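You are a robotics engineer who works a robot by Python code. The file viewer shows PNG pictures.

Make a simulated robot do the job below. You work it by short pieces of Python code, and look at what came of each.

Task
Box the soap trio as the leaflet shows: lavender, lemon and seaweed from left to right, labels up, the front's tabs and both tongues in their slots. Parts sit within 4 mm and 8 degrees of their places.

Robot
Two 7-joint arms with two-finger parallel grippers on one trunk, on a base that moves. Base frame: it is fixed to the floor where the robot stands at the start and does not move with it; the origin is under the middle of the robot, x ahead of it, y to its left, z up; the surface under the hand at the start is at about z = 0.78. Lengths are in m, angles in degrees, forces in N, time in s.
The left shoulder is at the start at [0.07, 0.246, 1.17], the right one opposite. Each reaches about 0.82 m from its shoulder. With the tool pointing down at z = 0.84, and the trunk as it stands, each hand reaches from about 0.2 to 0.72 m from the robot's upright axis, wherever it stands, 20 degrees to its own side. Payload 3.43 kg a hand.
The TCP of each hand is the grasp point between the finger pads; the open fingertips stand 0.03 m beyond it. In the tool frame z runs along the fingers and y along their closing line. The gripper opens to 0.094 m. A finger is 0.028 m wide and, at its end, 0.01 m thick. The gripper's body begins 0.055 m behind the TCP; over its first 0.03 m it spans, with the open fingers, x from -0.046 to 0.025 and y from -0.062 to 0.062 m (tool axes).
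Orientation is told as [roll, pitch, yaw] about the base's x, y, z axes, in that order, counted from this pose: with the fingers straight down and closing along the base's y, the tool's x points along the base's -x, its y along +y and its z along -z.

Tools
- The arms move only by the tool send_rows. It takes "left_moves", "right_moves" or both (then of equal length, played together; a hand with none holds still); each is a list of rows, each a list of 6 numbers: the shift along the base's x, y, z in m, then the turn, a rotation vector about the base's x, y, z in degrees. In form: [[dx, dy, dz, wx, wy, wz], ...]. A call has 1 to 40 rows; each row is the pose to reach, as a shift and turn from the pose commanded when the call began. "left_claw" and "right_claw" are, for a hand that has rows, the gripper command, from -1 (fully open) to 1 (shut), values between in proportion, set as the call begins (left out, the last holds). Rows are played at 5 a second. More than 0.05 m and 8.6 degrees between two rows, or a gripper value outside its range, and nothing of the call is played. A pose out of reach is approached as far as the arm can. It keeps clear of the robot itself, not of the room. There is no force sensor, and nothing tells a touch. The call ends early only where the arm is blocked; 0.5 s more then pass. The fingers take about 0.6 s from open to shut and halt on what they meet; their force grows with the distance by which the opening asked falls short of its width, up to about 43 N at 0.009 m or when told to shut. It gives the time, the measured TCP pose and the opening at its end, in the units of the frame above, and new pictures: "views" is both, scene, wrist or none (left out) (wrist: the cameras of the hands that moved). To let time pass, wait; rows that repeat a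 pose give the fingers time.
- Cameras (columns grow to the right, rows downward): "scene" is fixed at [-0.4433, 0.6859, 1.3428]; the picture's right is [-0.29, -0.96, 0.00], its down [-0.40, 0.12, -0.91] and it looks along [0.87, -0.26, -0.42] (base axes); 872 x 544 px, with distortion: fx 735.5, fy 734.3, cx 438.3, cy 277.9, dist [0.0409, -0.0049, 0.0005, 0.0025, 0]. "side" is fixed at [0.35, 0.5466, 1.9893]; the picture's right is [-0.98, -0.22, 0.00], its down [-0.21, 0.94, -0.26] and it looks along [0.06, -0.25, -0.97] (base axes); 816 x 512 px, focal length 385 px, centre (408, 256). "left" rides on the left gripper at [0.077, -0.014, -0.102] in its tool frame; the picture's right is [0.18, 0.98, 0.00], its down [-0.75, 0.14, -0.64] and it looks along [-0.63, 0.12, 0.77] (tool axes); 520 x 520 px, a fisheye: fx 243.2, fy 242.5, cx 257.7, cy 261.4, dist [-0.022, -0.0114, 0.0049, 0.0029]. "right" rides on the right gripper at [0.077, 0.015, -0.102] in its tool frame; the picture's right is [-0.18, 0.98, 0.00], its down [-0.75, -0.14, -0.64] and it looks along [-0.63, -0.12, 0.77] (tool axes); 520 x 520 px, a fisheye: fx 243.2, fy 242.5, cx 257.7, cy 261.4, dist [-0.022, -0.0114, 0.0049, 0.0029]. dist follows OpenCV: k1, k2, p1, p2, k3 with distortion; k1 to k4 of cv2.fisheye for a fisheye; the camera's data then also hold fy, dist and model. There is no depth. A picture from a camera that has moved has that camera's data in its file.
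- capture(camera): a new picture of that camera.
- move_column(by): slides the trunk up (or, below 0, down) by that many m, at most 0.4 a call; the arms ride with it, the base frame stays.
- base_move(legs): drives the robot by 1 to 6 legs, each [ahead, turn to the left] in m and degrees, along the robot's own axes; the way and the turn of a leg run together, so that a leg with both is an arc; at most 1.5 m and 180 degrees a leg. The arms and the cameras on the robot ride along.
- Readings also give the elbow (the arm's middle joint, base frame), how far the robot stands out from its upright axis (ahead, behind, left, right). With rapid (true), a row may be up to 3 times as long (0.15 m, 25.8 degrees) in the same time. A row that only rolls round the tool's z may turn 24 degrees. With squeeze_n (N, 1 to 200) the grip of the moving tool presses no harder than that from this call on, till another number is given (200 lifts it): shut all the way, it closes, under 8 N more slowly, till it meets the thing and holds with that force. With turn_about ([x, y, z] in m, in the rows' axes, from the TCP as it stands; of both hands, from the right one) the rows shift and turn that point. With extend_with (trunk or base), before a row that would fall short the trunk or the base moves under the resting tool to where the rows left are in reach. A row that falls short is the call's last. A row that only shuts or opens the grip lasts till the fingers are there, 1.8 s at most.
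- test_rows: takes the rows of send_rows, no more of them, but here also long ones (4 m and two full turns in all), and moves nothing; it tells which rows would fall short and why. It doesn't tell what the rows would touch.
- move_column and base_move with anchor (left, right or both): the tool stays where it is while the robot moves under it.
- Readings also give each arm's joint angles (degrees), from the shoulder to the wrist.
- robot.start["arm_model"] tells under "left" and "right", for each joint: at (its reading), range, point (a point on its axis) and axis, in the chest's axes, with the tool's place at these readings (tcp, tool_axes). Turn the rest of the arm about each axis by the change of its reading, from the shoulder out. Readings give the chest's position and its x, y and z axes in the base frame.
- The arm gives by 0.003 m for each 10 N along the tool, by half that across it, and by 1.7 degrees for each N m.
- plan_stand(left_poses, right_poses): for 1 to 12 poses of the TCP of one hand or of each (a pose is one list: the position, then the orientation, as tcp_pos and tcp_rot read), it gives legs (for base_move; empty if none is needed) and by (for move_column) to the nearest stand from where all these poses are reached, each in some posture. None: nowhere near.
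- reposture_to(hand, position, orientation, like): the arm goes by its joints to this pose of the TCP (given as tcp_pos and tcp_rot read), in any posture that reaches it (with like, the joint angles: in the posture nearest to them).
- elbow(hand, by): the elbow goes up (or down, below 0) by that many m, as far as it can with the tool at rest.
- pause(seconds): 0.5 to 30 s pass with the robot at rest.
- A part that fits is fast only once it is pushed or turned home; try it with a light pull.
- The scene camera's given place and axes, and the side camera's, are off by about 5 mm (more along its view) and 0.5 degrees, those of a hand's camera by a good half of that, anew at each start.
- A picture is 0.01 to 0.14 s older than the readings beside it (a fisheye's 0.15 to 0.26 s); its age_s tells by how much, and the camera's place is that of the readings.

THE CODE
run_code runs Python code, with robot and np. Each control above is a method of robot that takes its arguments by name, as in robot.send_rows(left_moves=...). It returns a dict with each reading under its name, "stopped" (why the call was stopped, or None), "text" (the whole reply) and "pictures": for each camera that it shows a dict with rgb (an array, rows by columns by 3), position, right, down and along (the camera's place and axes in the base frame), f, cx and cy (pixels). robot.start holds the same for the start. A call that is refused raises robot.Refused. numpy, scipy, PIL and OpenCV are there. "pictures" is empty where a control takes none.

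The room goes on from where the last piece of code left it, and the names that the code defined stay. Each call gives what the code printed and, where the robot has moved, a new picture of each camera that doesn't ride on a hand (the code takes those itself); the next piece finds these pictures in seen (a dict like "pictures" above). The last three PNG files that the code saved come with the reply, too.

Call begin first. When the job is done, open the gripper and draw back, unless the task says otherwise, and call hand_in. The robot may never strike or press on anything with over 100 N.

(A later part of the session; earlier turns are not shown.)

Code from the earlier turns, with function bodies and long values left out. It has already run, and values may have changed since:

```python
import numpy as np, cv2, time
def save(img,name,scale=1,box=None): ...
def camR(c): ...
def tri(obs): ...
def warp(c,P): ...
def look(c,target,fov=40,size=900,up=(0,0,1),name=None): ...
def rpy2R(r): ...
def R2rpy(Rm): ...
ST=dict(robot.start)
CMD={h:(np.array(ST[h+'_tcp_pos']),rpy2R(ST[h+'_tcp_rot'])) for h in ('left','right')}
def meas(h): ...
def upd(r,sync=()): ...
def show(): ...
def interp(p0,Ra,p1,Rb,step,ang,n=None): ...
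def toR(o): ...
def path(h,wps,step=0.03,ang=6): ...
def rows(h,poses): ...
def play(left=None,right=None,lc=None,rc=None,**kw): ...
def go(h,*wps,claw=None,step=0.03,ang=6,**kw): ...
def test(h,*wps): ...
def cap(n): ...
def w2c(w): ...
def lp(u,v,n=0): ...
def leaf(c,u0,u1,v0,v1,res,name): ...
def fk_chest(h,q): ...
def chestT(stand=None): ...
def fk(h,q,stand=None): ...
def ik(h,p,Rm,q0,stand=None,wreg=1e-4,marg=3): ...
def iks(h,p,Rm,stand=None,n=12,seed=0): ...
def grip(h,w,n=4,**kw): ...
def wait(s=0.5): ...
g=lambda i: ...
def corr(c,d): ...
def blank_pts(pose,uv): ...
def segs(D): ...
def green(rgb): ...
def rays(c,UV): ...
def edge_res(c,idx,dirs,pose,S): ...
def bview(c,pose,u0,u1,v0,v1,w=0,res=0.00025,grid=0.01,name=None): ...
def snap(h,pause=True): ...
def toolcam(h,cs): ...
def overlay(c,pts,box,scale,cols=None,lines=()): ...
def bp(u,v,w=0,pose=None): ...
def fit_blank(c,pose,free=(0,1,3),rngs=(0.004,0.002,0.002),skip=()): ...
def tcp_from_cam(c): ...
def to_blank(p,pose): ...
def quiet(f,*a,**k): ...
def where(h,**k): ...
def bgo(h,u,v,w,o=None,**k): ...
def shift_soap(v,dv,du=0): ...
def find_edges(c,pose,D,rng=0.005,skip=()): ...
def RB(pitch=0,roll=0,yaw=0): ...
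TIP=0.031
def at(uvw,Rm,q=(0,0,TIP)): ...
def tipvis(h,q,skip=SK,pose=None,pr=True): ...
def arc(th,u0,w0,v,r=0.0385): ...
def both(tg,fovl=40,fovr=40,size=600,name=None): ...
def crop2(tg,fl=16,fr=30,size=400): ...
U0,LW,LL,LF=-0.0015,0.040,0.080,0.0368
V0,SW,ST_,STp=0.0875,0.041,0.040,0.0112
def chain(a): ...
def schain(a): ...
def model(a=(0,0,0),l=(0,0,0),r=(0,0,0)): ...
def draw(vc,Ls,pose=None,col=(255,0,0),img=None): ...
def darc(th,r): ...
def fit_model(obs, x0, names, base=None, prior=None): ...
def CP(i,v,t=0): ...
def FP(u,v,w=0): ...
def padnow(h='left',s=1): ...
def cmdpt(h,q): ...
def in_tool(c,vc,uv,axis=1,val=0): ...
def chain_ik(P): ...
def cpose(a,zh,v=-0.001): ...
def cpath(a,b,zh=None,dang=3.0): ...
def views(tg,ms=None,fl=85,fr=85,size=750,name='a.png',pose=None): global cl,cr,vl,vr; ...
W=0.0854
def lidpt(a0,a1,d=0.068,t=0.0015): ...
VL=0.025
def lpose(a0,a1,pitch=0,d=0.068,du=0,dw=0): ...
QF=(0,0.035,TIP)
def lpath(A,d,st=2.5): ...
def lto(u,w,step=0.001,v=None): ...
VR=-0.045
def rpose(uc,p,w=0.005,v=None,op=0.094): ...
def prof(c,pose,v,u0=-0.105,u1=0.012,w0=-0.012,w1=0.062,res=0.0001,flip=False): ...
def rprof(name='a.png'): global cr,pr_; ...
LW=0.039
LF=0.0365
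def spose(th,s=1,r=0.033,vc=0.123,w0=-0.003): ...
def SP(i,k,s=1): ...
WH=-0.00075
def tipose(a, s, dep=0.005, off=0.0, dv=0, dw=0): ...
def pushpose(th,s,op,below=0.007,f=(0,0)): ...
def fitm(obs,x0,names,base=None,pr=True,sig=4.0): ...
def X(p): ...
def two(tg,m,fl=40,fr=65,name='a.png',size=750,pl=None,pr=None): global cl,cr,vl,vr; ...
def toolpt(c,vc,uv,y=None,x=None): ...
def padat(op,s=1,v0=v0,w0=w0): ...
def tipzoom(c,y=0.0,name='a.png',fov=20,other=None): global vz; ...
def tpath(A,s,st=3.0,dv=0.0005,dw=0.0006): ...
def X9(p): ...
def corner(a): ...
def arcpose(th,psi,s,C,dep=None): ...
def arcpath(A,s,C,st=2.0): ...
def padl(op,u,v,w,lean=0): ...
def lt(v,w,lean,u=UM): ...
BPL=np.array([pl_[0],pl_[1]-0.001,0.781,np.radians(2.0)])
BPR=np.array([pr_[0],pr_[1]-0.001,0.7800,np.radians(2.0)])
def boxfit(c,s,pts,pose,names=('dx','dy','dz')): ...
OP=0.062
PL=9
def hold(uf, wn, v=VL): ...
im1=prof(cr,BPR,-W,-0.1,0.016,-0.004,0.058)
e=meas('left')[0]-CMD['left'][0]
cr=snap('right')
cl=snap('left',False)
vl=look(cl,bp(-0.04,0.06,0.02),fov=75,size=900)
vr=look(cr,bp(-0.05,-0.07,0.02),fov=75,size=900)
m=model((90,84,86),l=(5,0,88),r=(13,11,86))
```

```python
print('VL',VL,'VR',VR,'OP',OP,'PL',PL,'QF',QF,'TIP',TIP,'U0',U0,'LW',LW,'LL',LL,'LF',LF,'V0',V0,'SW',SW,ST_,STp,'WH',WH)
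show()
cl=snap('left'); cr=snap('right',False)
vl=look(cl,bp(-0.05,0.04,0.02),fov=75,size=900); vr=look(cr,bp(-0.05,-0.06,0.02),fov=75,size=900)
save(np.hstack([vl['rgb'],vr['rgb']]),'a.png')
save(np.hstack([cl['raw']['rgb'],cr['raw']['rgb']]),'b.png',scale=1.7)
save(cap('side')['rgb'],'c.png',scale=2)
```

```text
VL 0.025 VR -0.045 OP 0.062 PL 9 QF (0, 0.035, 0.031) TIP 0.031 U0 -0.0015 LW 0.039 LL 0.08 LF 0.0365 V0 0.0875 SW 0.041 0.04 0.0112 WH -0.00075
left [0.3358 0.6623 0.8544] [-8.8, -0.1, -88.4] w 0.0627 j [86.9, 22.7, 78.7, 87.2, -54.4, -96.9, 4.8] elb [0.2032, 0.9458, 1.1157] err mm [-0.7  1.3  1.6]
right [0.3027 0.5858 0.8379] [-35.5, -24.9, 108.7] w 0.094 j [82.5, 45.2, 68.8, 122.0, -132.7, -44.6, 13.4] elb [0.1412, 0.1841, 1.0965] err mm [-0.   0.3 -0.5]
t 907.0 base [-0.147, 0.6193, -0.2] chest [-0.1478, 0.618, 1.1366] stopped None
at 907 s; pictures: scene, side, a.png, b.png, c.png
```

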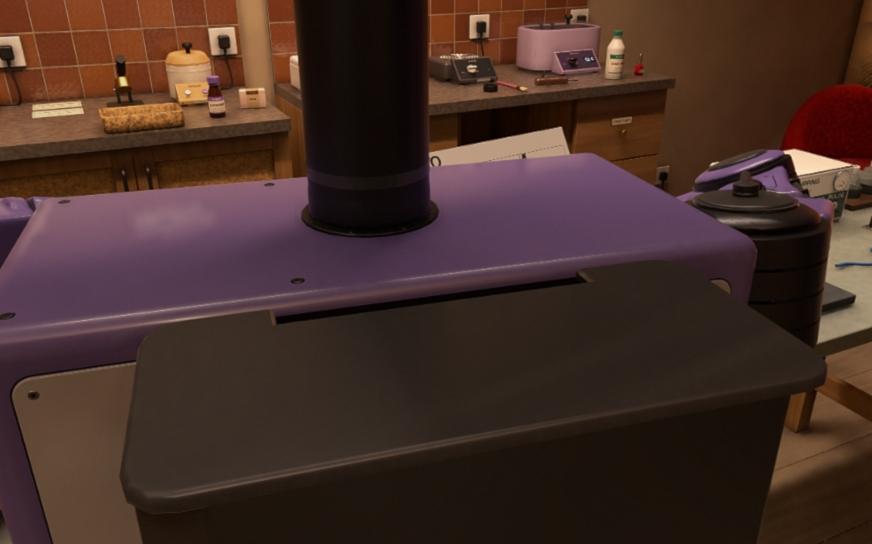

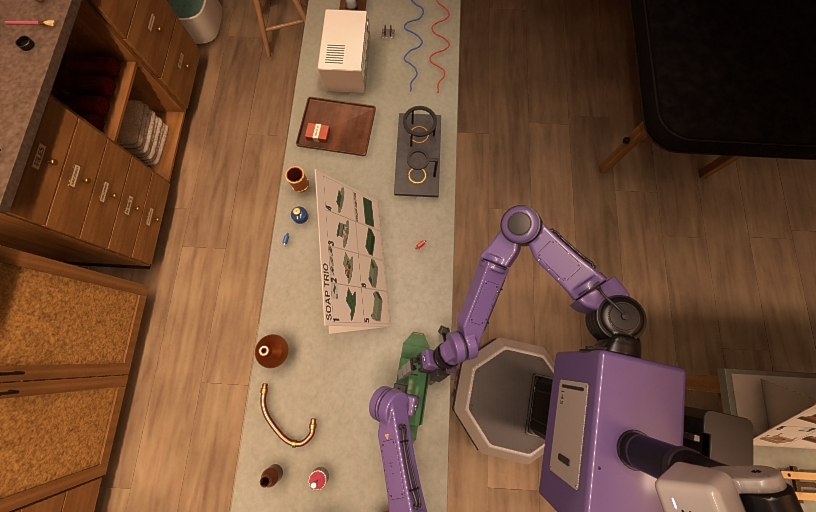

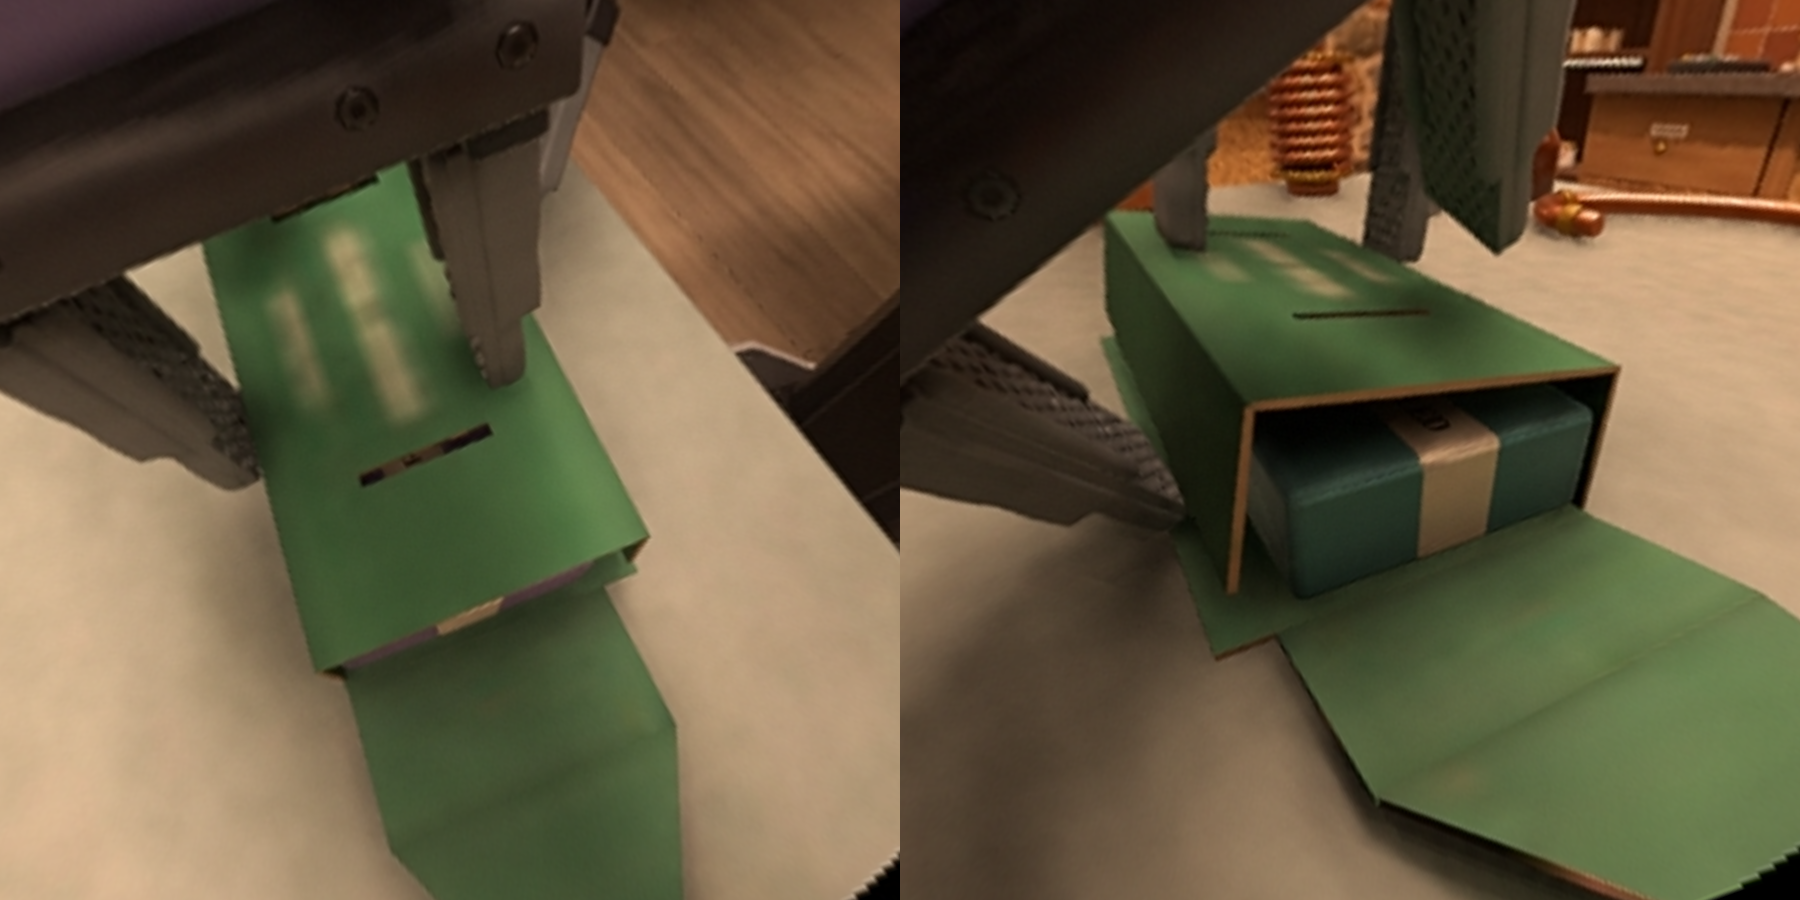

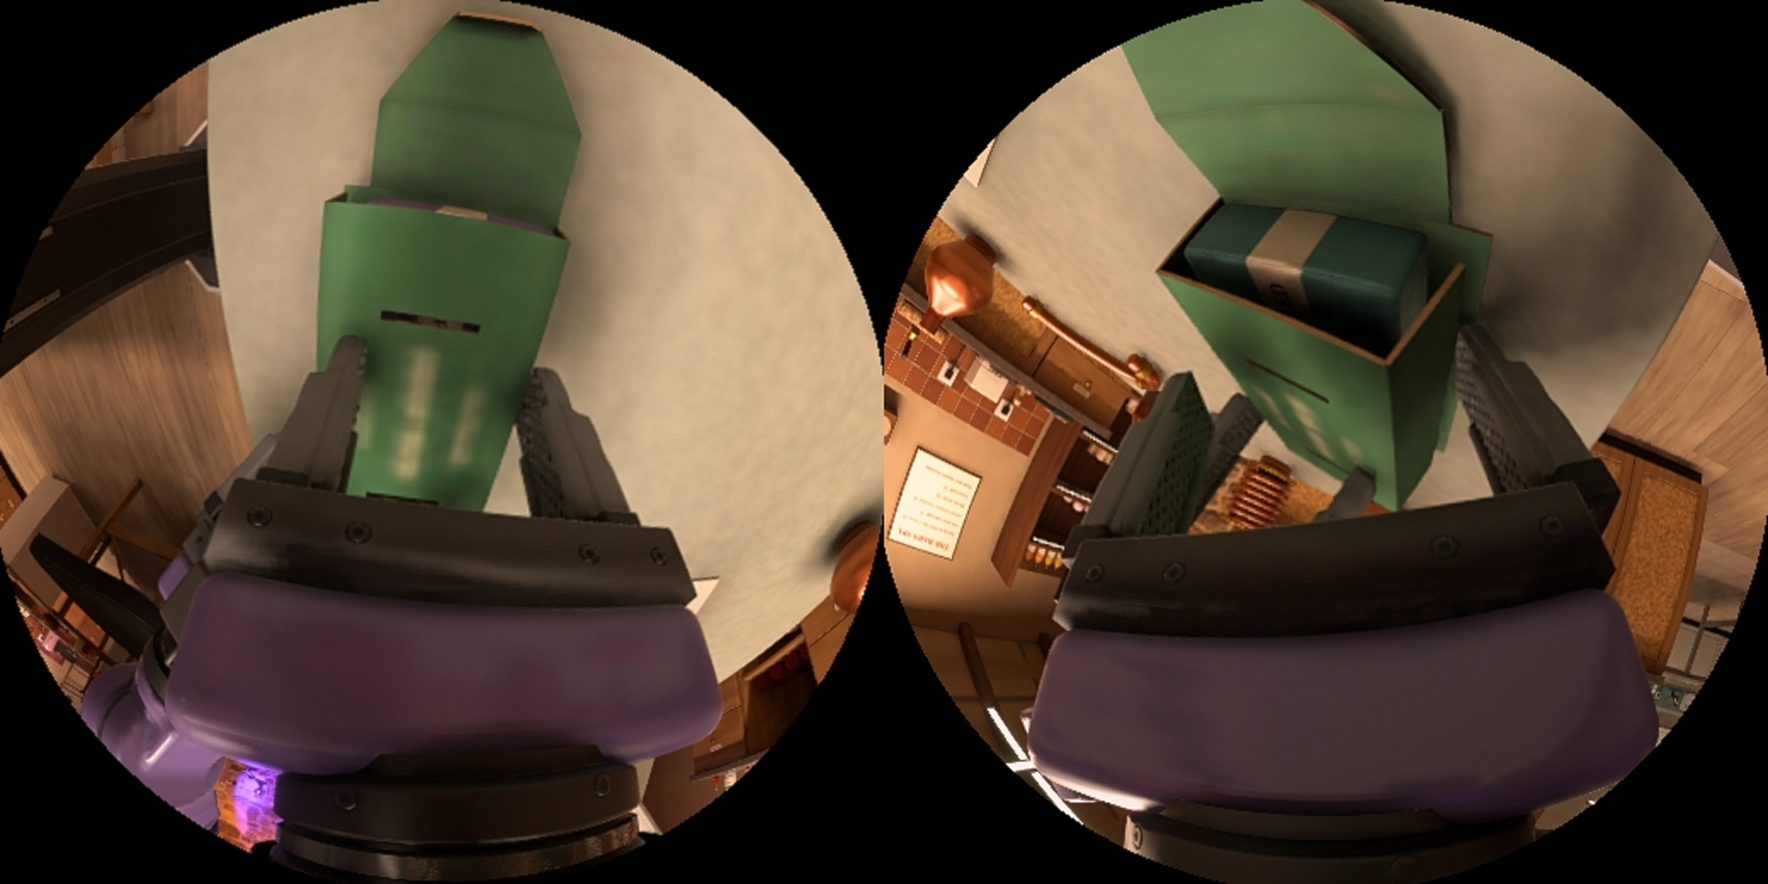

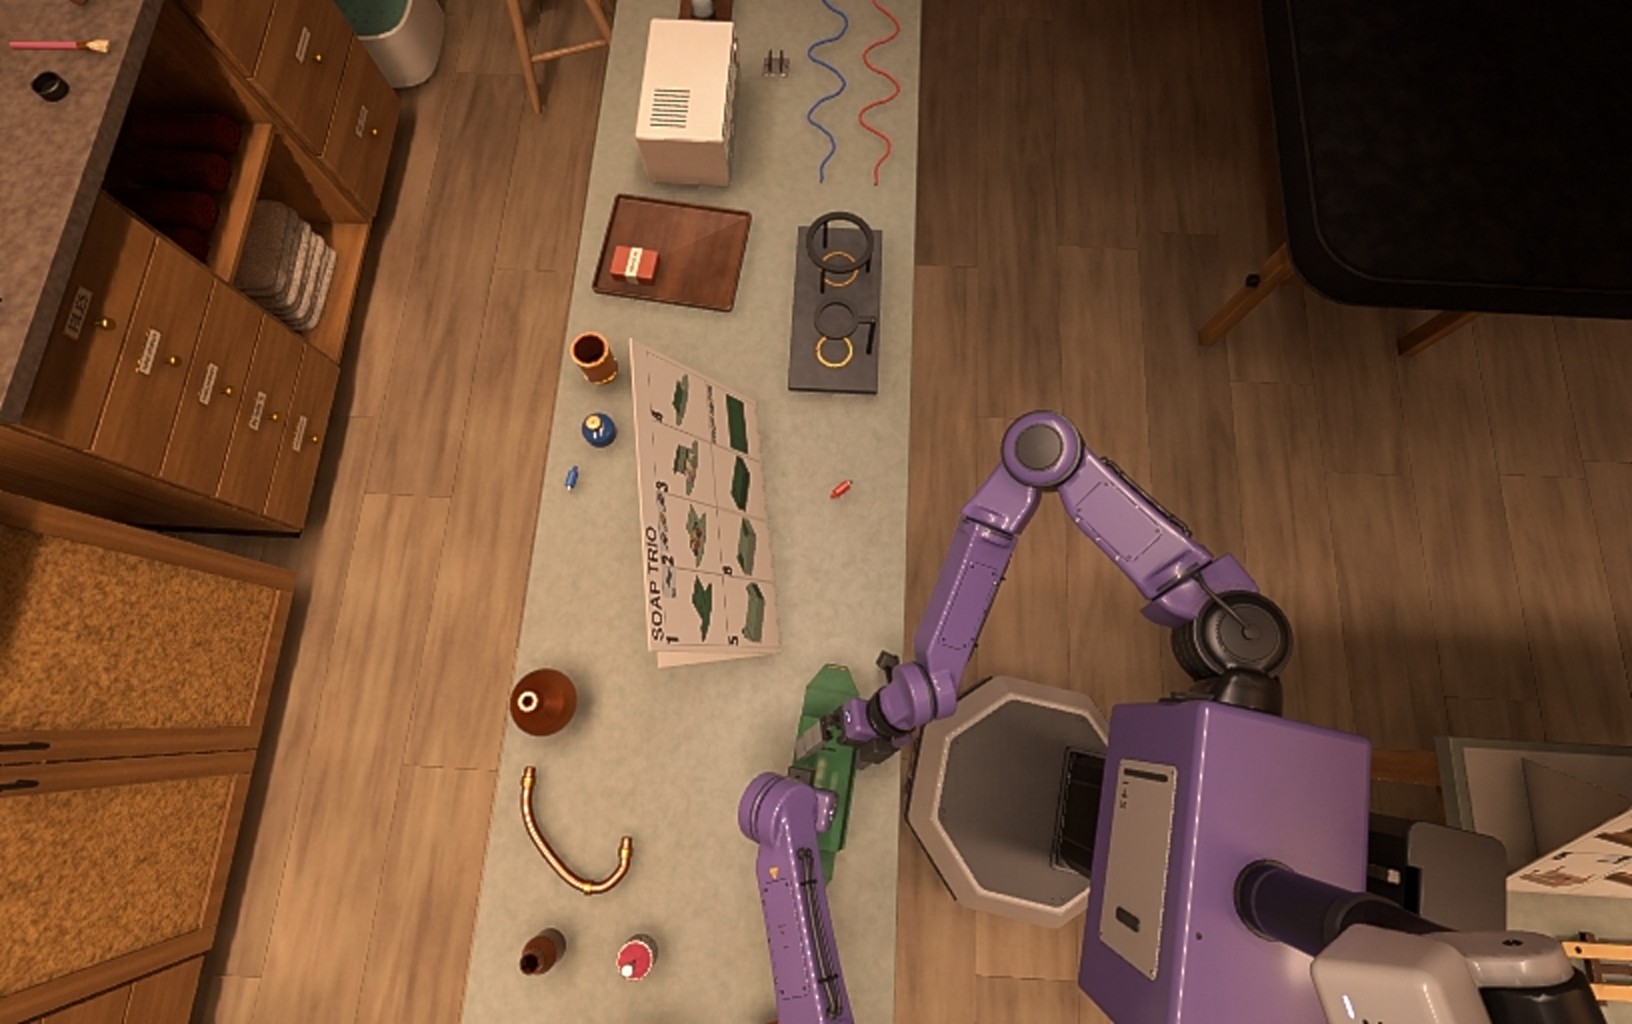

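```python
W=0.0854
obsR=[(vr,(316,657),FP(-0.0936,-V0,0)),(vr,(201,339),FP(-0.0936,V0,0)),(vr,(379,636),SP(0,-1,-1)),(vr,(684,508),CP(0,-W)),(vr,(718,368),CP(1,-W)),(vr,(348,407),CP(2,-W)),(vr,(333,592),CP(3,-W)),(vr,(478,802),SP(1,-1,-1)),(vr,(857,594),SP(1,1,-1)),(vr,(207,216),CP(2,W)),(vr,(410,221),CP(1,W))]
obsL=[(vl,(315,669),CP(1,W)),(vl,(647,538),CP(2,W)),(vl,(636,571),FP(-0.0936,V0,0)),(vl,(392,851),SP(1,1,1)),(vl,(677,725),SP(1,-1,1)),(vl,(606,588),SP(0,-1,1))]
BP=BPR
stR,pR=fitm(obsR,[90,85,85,13,0,0,0,0],['a0','a1','a2','r0','dx','dy','dz','da'],sig=6)
BP=BPL
stL,pL=fitm(obsL,[90,85,5,0,0,0,0],['a0','a1','l0','dx','dy','dz','da'],sig=6)
BP=BPR
stB,pB=fitm(obsR+obsL,[90,85,85,13,5,0,0,0,0],['a0','a1','a2','r0','l0','dx','dy','dz','da'],sig=6)
print(pR,pL,pB)
m=model((stB['a0'],stB['a1'],stB['a2']),(stB['l0'],-7,86),(stB['r0'],-2,86))
save(np.hstack([draw(vl,m,pose=pB),draw(vr,m,pose=pB)]),'a.png')
```

```text
{'a0': 91.3, 'a1': 82.1, 'a2': 86.0, 'r0': 13.5, 'dx': 3.2, 'dy': 5.2, 'dz': -1.0, 'da': 1.0} res [ 1. -1.  1.  0. -2. -3. -3.  4. -2. -0.  3.  1. -0. -0. -1. -3.  5.  4.
 -0. -3. -5. -1.]
{'a0': 88.8, 'a1': 83.2, 'l0': 7.2, 'dx': -0.2, 'dy': 3.1, 'dz': -0.7, 'da': 0.8} res [ 1.  1. -1. -1.  3.  2. -2. -1. -0.  1. -1. -2.]
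{'a0': 90.5, 'a1': 82.9, 'a2': 85.9, 'r0': 14.4, 'l0': 8.1, 'dx': 2.2, 'dy': 4.5, 'dz': -0.3, 'da': 1.3} res [-1.  2. -3. -0. -4. -0. -3.  4.  1. -2.  4.  1.  0.  1. -1. -0.  9.  2.
 -3. -4. -6. -2.  5.  4. -1.  2.  1.  3. -2.  3. -1.  2. -4. -0.]
[0.36465127 0.64153094 0.77900021 0.05250525] [0.36233878 0.6399379  0.78032805 0.0490905 ] [0.36365691 0.64085221 0.77969315 0.05686751]
at 907 s; pictures: a.png
```

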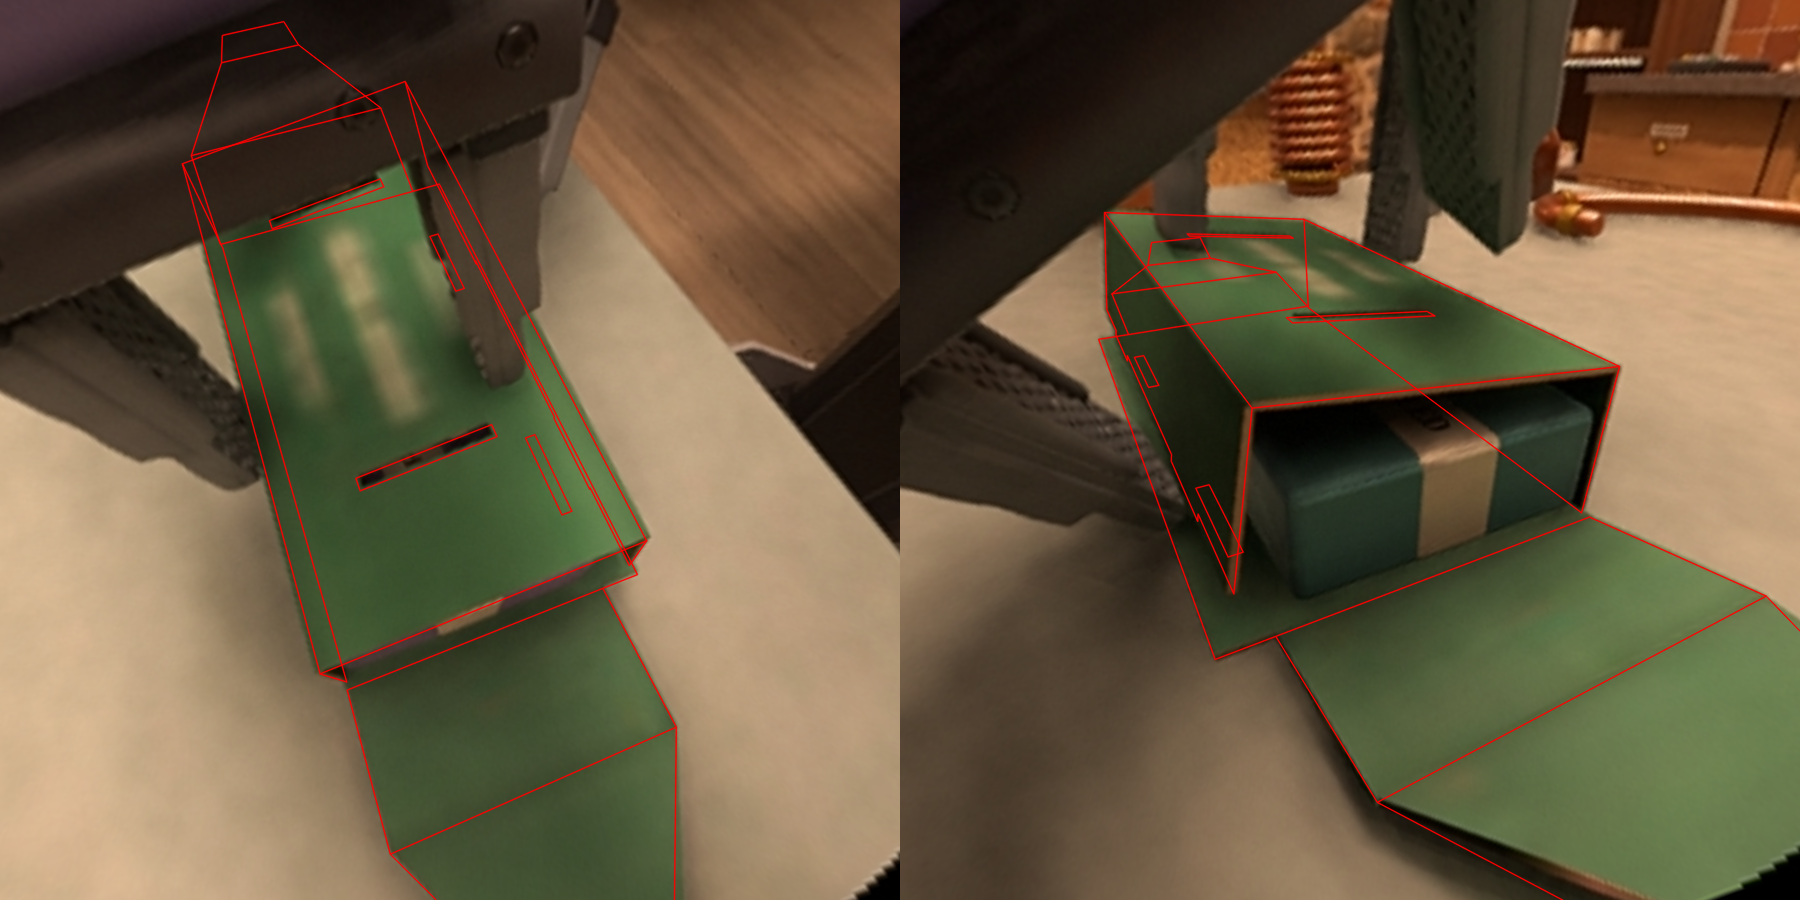

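```python
BPR=np.array([0.3640,0.6410,0.780,np.radians(3.0)]); BPL=np.array([0.3628,0.6402,0.781,np.radians(3.0)]); BP=BPR
def rp2(ul,p,w,v=-0.047,op=0.094,roll=30): return at((ul,v,w),RB(-p,roll,90),(0.0135,op/2,TIP))
print('now near',np.round(cmdpt('right',(0.0135,0.047,TIP))*1000,1),'far',np.round(cmdpt('right',(0.0135,-0.047,TIP))*1000,1))
def err(h): return np.round((meas(h)[0]-CMD[h][0])*1000,1)
for ul,p,w in ((-0.0865,26,0.010),(-0.0865,20,0.016),(-0.0865,14,0.021)):
    go('right',rp2(ul,p,w),step=0.003,ang=2)
    print(p,'err',err('right'),'far',np.round(cmdpt('right',(0.0135,-0.047,TIP))*1000,1))
def wide(name='a.png',tl=(-0.05,0.04,0.02),tr=(-0.05,-0.06,0.02),fl=75,fr=75,m=None):
    global cl,cr,vl,vr
    cl=snap('left'); cr=snap('right',False)
    vl=look(cl,bp(*tl),fov=fl,size=900); vr=look(cr,bp(*tr),fov=fr,size=900)
    save(np.hstack([vl['rgb'] if m is None else draw(vl,m,pose=BPL),vr['rgb'] if m is None else draw(vr,m,pose=BPR)]),name)
wide()
```

```text
now near [-86.1 -48.    5. ] far [ -6.4 -49.4  54.8]
26 err [ 1.9  0.7 -2.9] far [ -2.  -47.   51.2]
20 err [0.9 2.7 0.3] far [  1.8 -47.   48.1]
14 err [0.6 2.1 0.2] far [  4.7 -47.   43.7]
at 912 s; pictures: scene, side, a.png
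```

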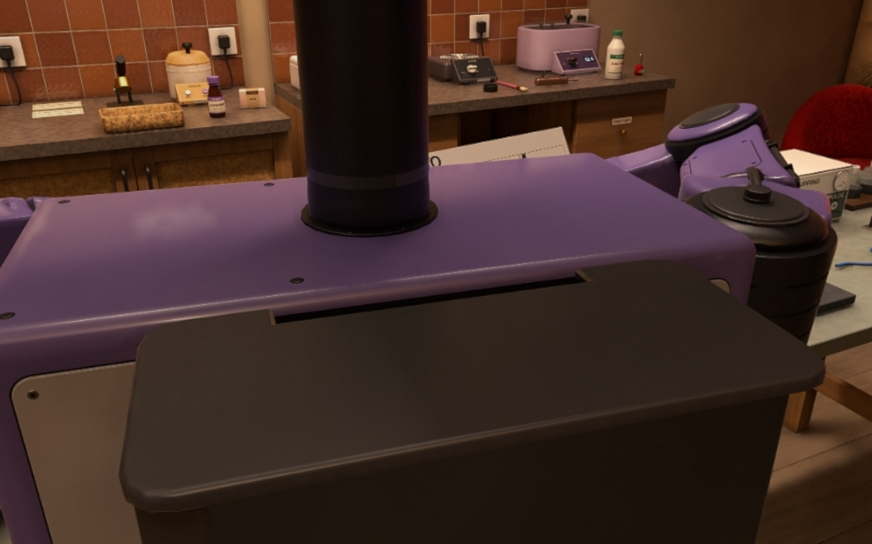

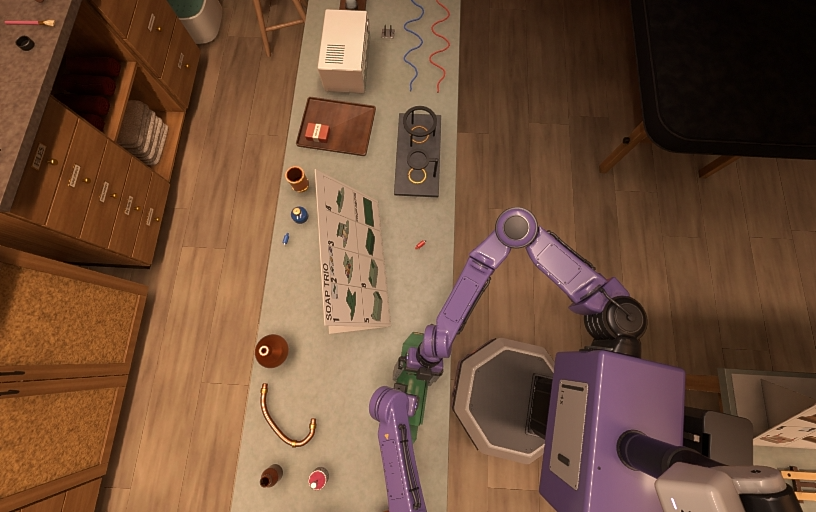

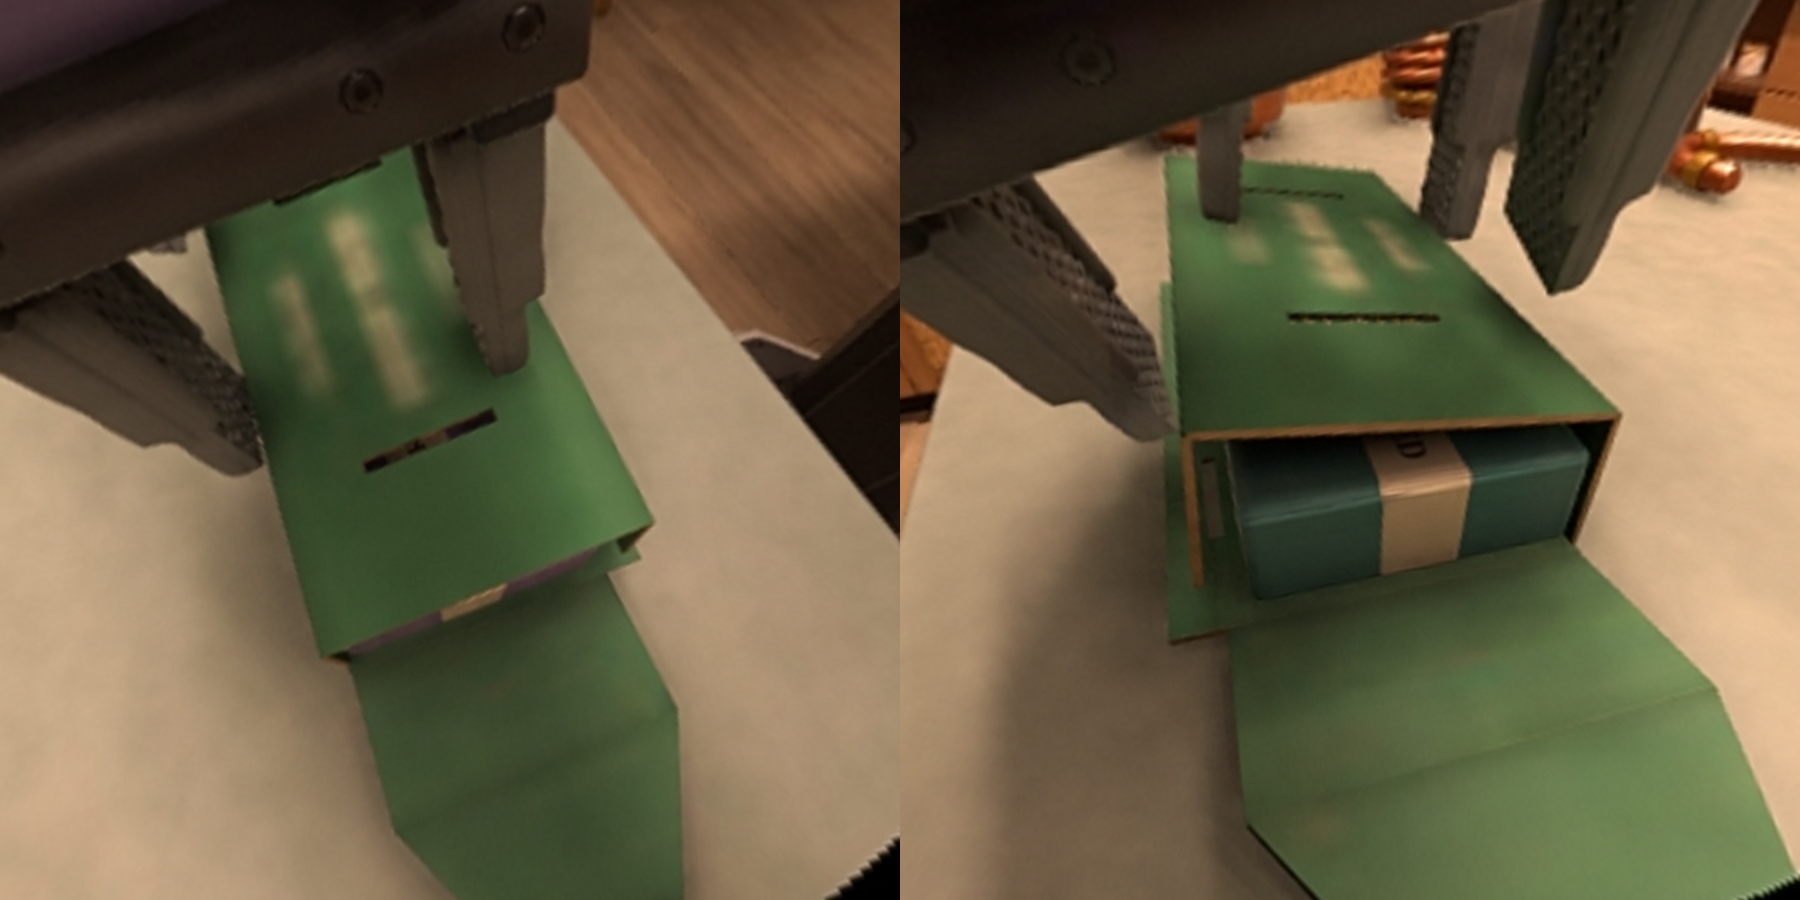

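```python
for ul,p,w in ((-0.087,8,0.019),(-0.087,7,0.013),(-0.087,7,0.008)):
    go('right',rp2(ul,p,w),step=0.003,ang=2)
    print(p,'err',err('right'),'far',np.round(cmdpt('right',(0.0135,-0.047,TIP))*1000,1))
wide()
```

```text
8 err [1.5 1.7 1. ] far [  6.1 -47.   32.1]
7 err [ 1.2  0.3 -0.8] far [  6.3 -47.   24.5]
7 err [ 0.6  0.7 -0.3] far [  6.3 -47.   19.5]
at 916 s; pictures: scene, side, a.png
```

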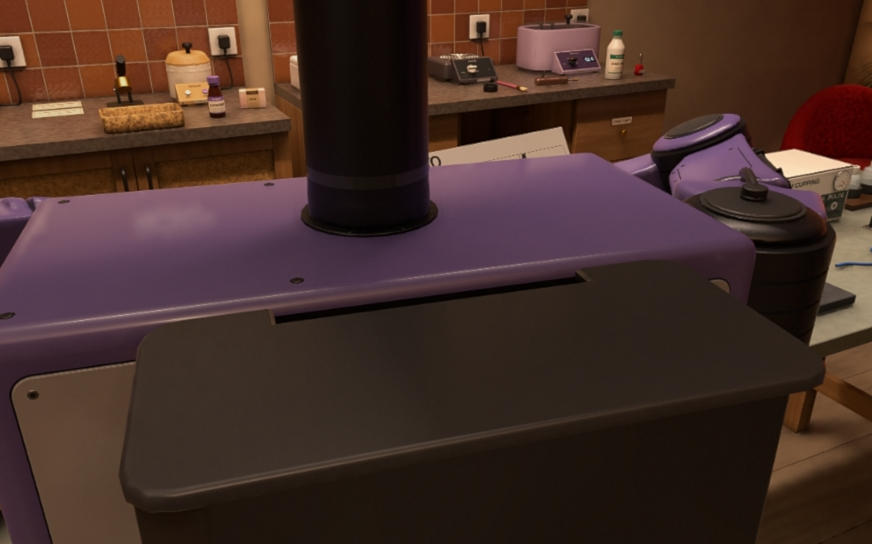

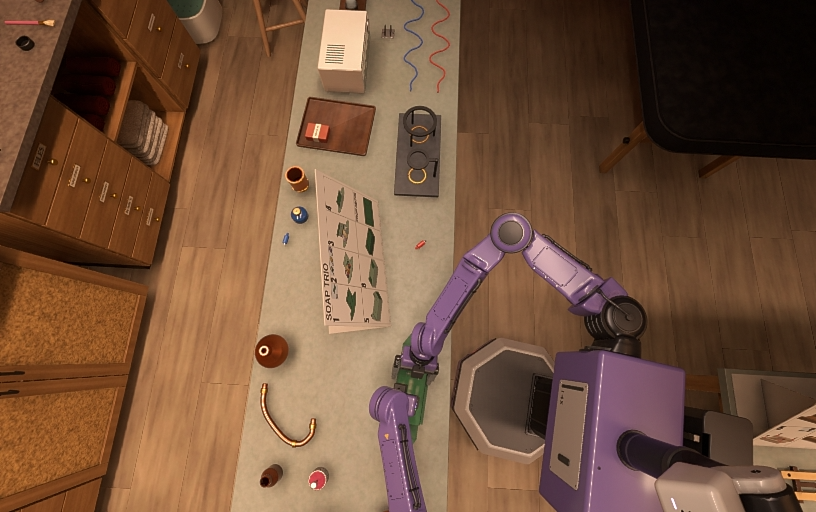

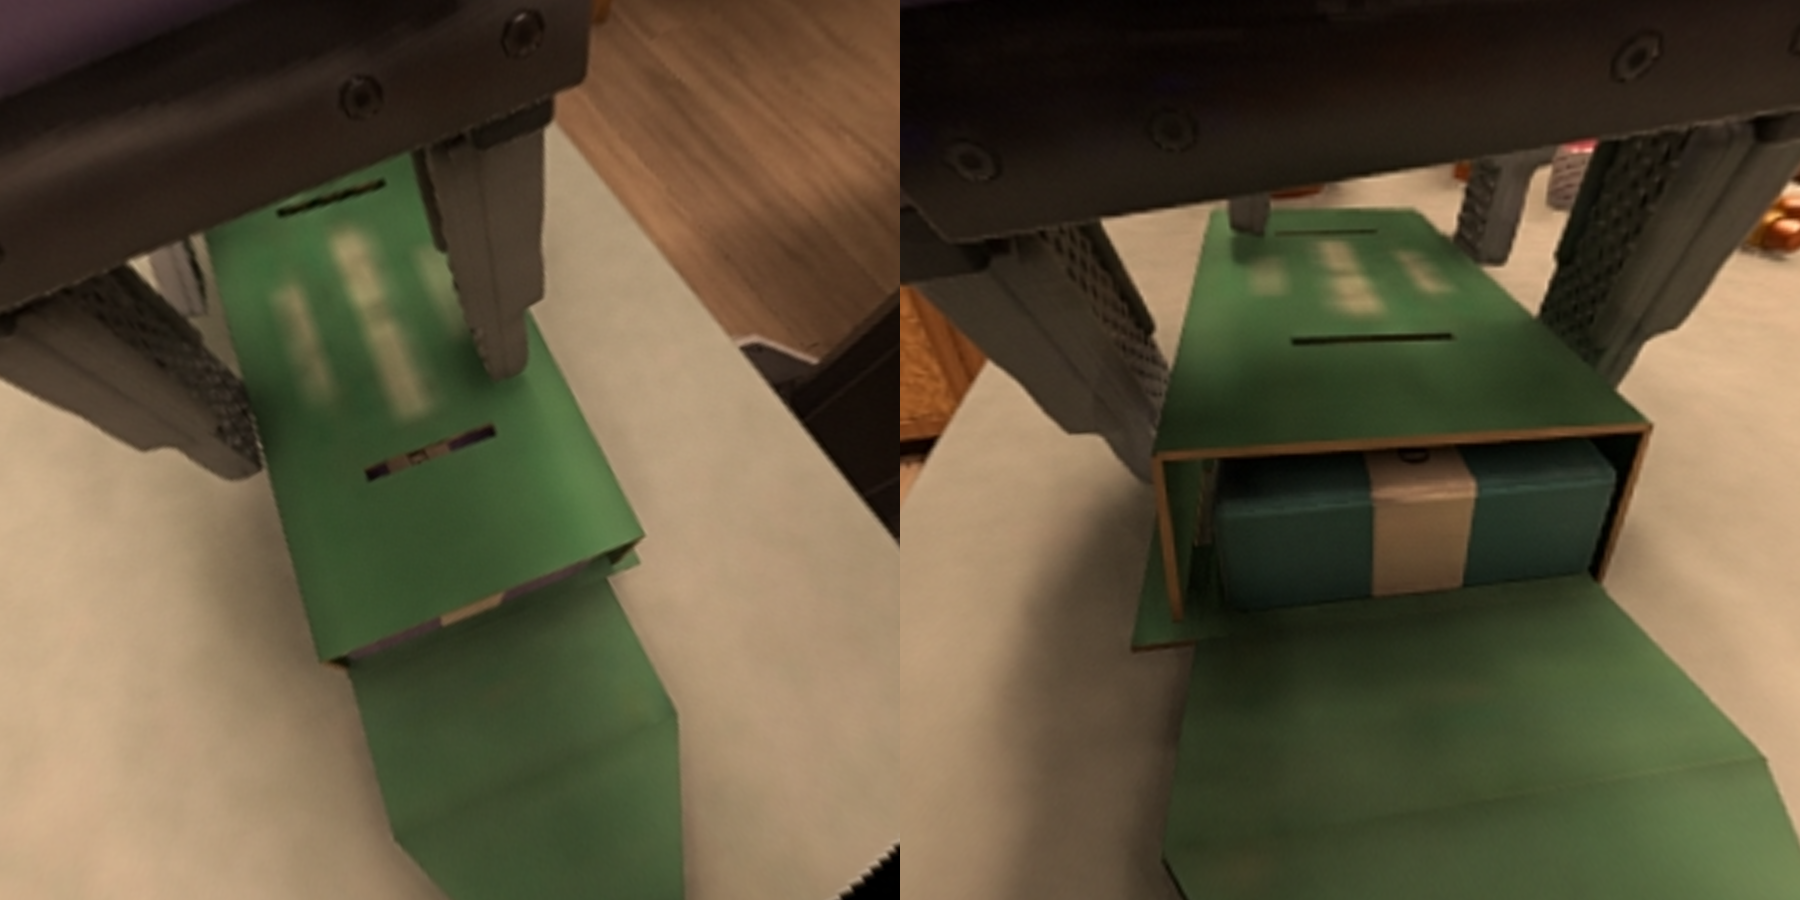

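```python
obsR=[(vr,(231,650),FP(-0.0936,-V0,0)),(vr,(295,645),SP(0,-1,-1)),(vr,(702,582),CP(0,-W)),(vr,(748,428),CP(1,-W)),(vr,(258,458),CP(2,-W)),(vr,(277,620),CP(3,-W)),(vr,(263,860),SP(1,-1,-1)),(vr,(864,758),SP(1,1,-1)),(vr,(312,212),CP(2,W)),(vr,(514,211),CP(1,W))]
obsL=[(vl,(321,660),CP(1,W)),(vl,(642,537),CP(2,W)),(vl,(639,564),FP(-0.0936,V0,0)),(vl,(394,838),SP(1,1,1)),(vl,(678,713),SP(1,-1,1)),(vl,(610,579),SP(0,-1,1))]
BP=BPR
stR,pR=fitm(obsR,[90,85,85,13,0,0,0,0],['a0','a1','a2','r0','dx','dy','dz','da'],sig=6)
BP=BPL
stL,pL=fitm(obsL,[90,85,5,0,0,0,0],['a0','a1','l0','dx','dy','dz','da'],sig=6)
BP=BPR
print(np.round(chain((stR['a0'],stR['a1'],stR['a2']))*1000,1))
save(prof(cr,pR,-W),'b.png')
z=look(cr,bp(-0.083,-0.07,0.003),fov=20,size=900); save(z['rgb'],'c.png')
```

```text
{'a0': 90.6, 'a1': 88.3, 'a2': 86.2, 'r0': 14.4, 'dx': -1.5, 'dy': 1.5, 'dz': -2.5, 'da': 0.5} res [ 1.  1.  2. -2. -6.  5.  0. -2.  1. -0.  0.  1. -0. -2.  2.  2. -0. -1.
 -2. -2.]
{'a0': 88.7, 'a1': 88.6, 'l0': 8.9, 'dx': -0.1, 'dy': 1.3, 'dz': -1.8, 'da': 0.2} res [ 0.  1. -0. -0.  2.  0. -0. -1.  1.  2. -3. -1.]
[[ -1.5   0. ]
 [ -1.9  39. ]
 [-81.9  40.5]
 [-85.    4.2]]
at 916 s; pictures: b.png, c.png
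```

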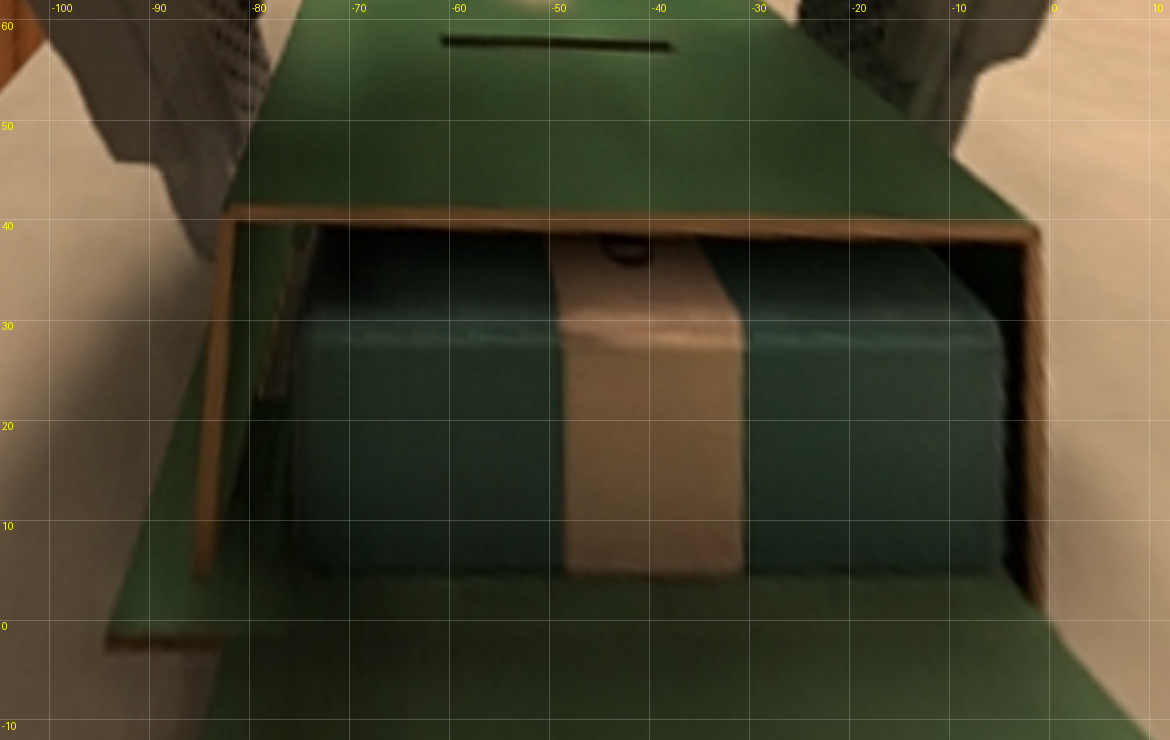

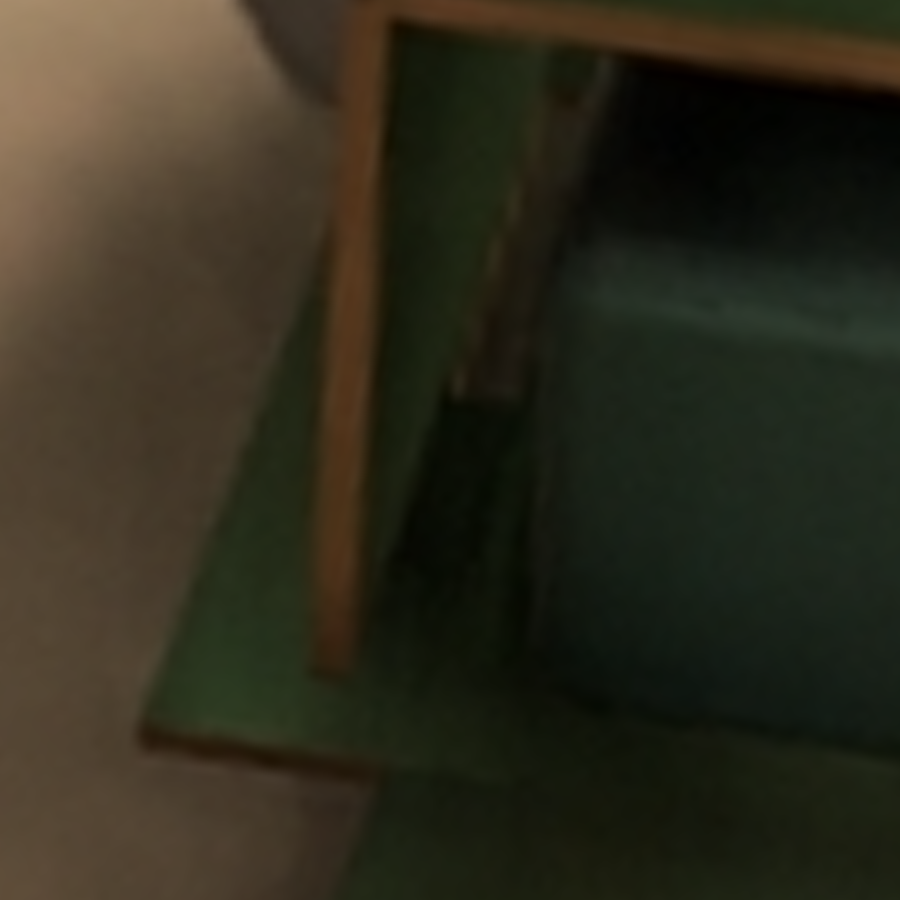

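```python
grip('right',0.088,n=6,squeeze_n=8)
print(ST['right_width'],err('right'))
wide()
save(prof(cr,pR,-W),'b.png')
z=look(cr,bp(-0.083,-0.07,0.003),fov=20,size=900); save(z['rgb'],'c.png')
```

```text
0.088 [ 0.9  1.9 -1.1]
at 918 s; pictures: scene, side, a.png, b.png, c.png
```

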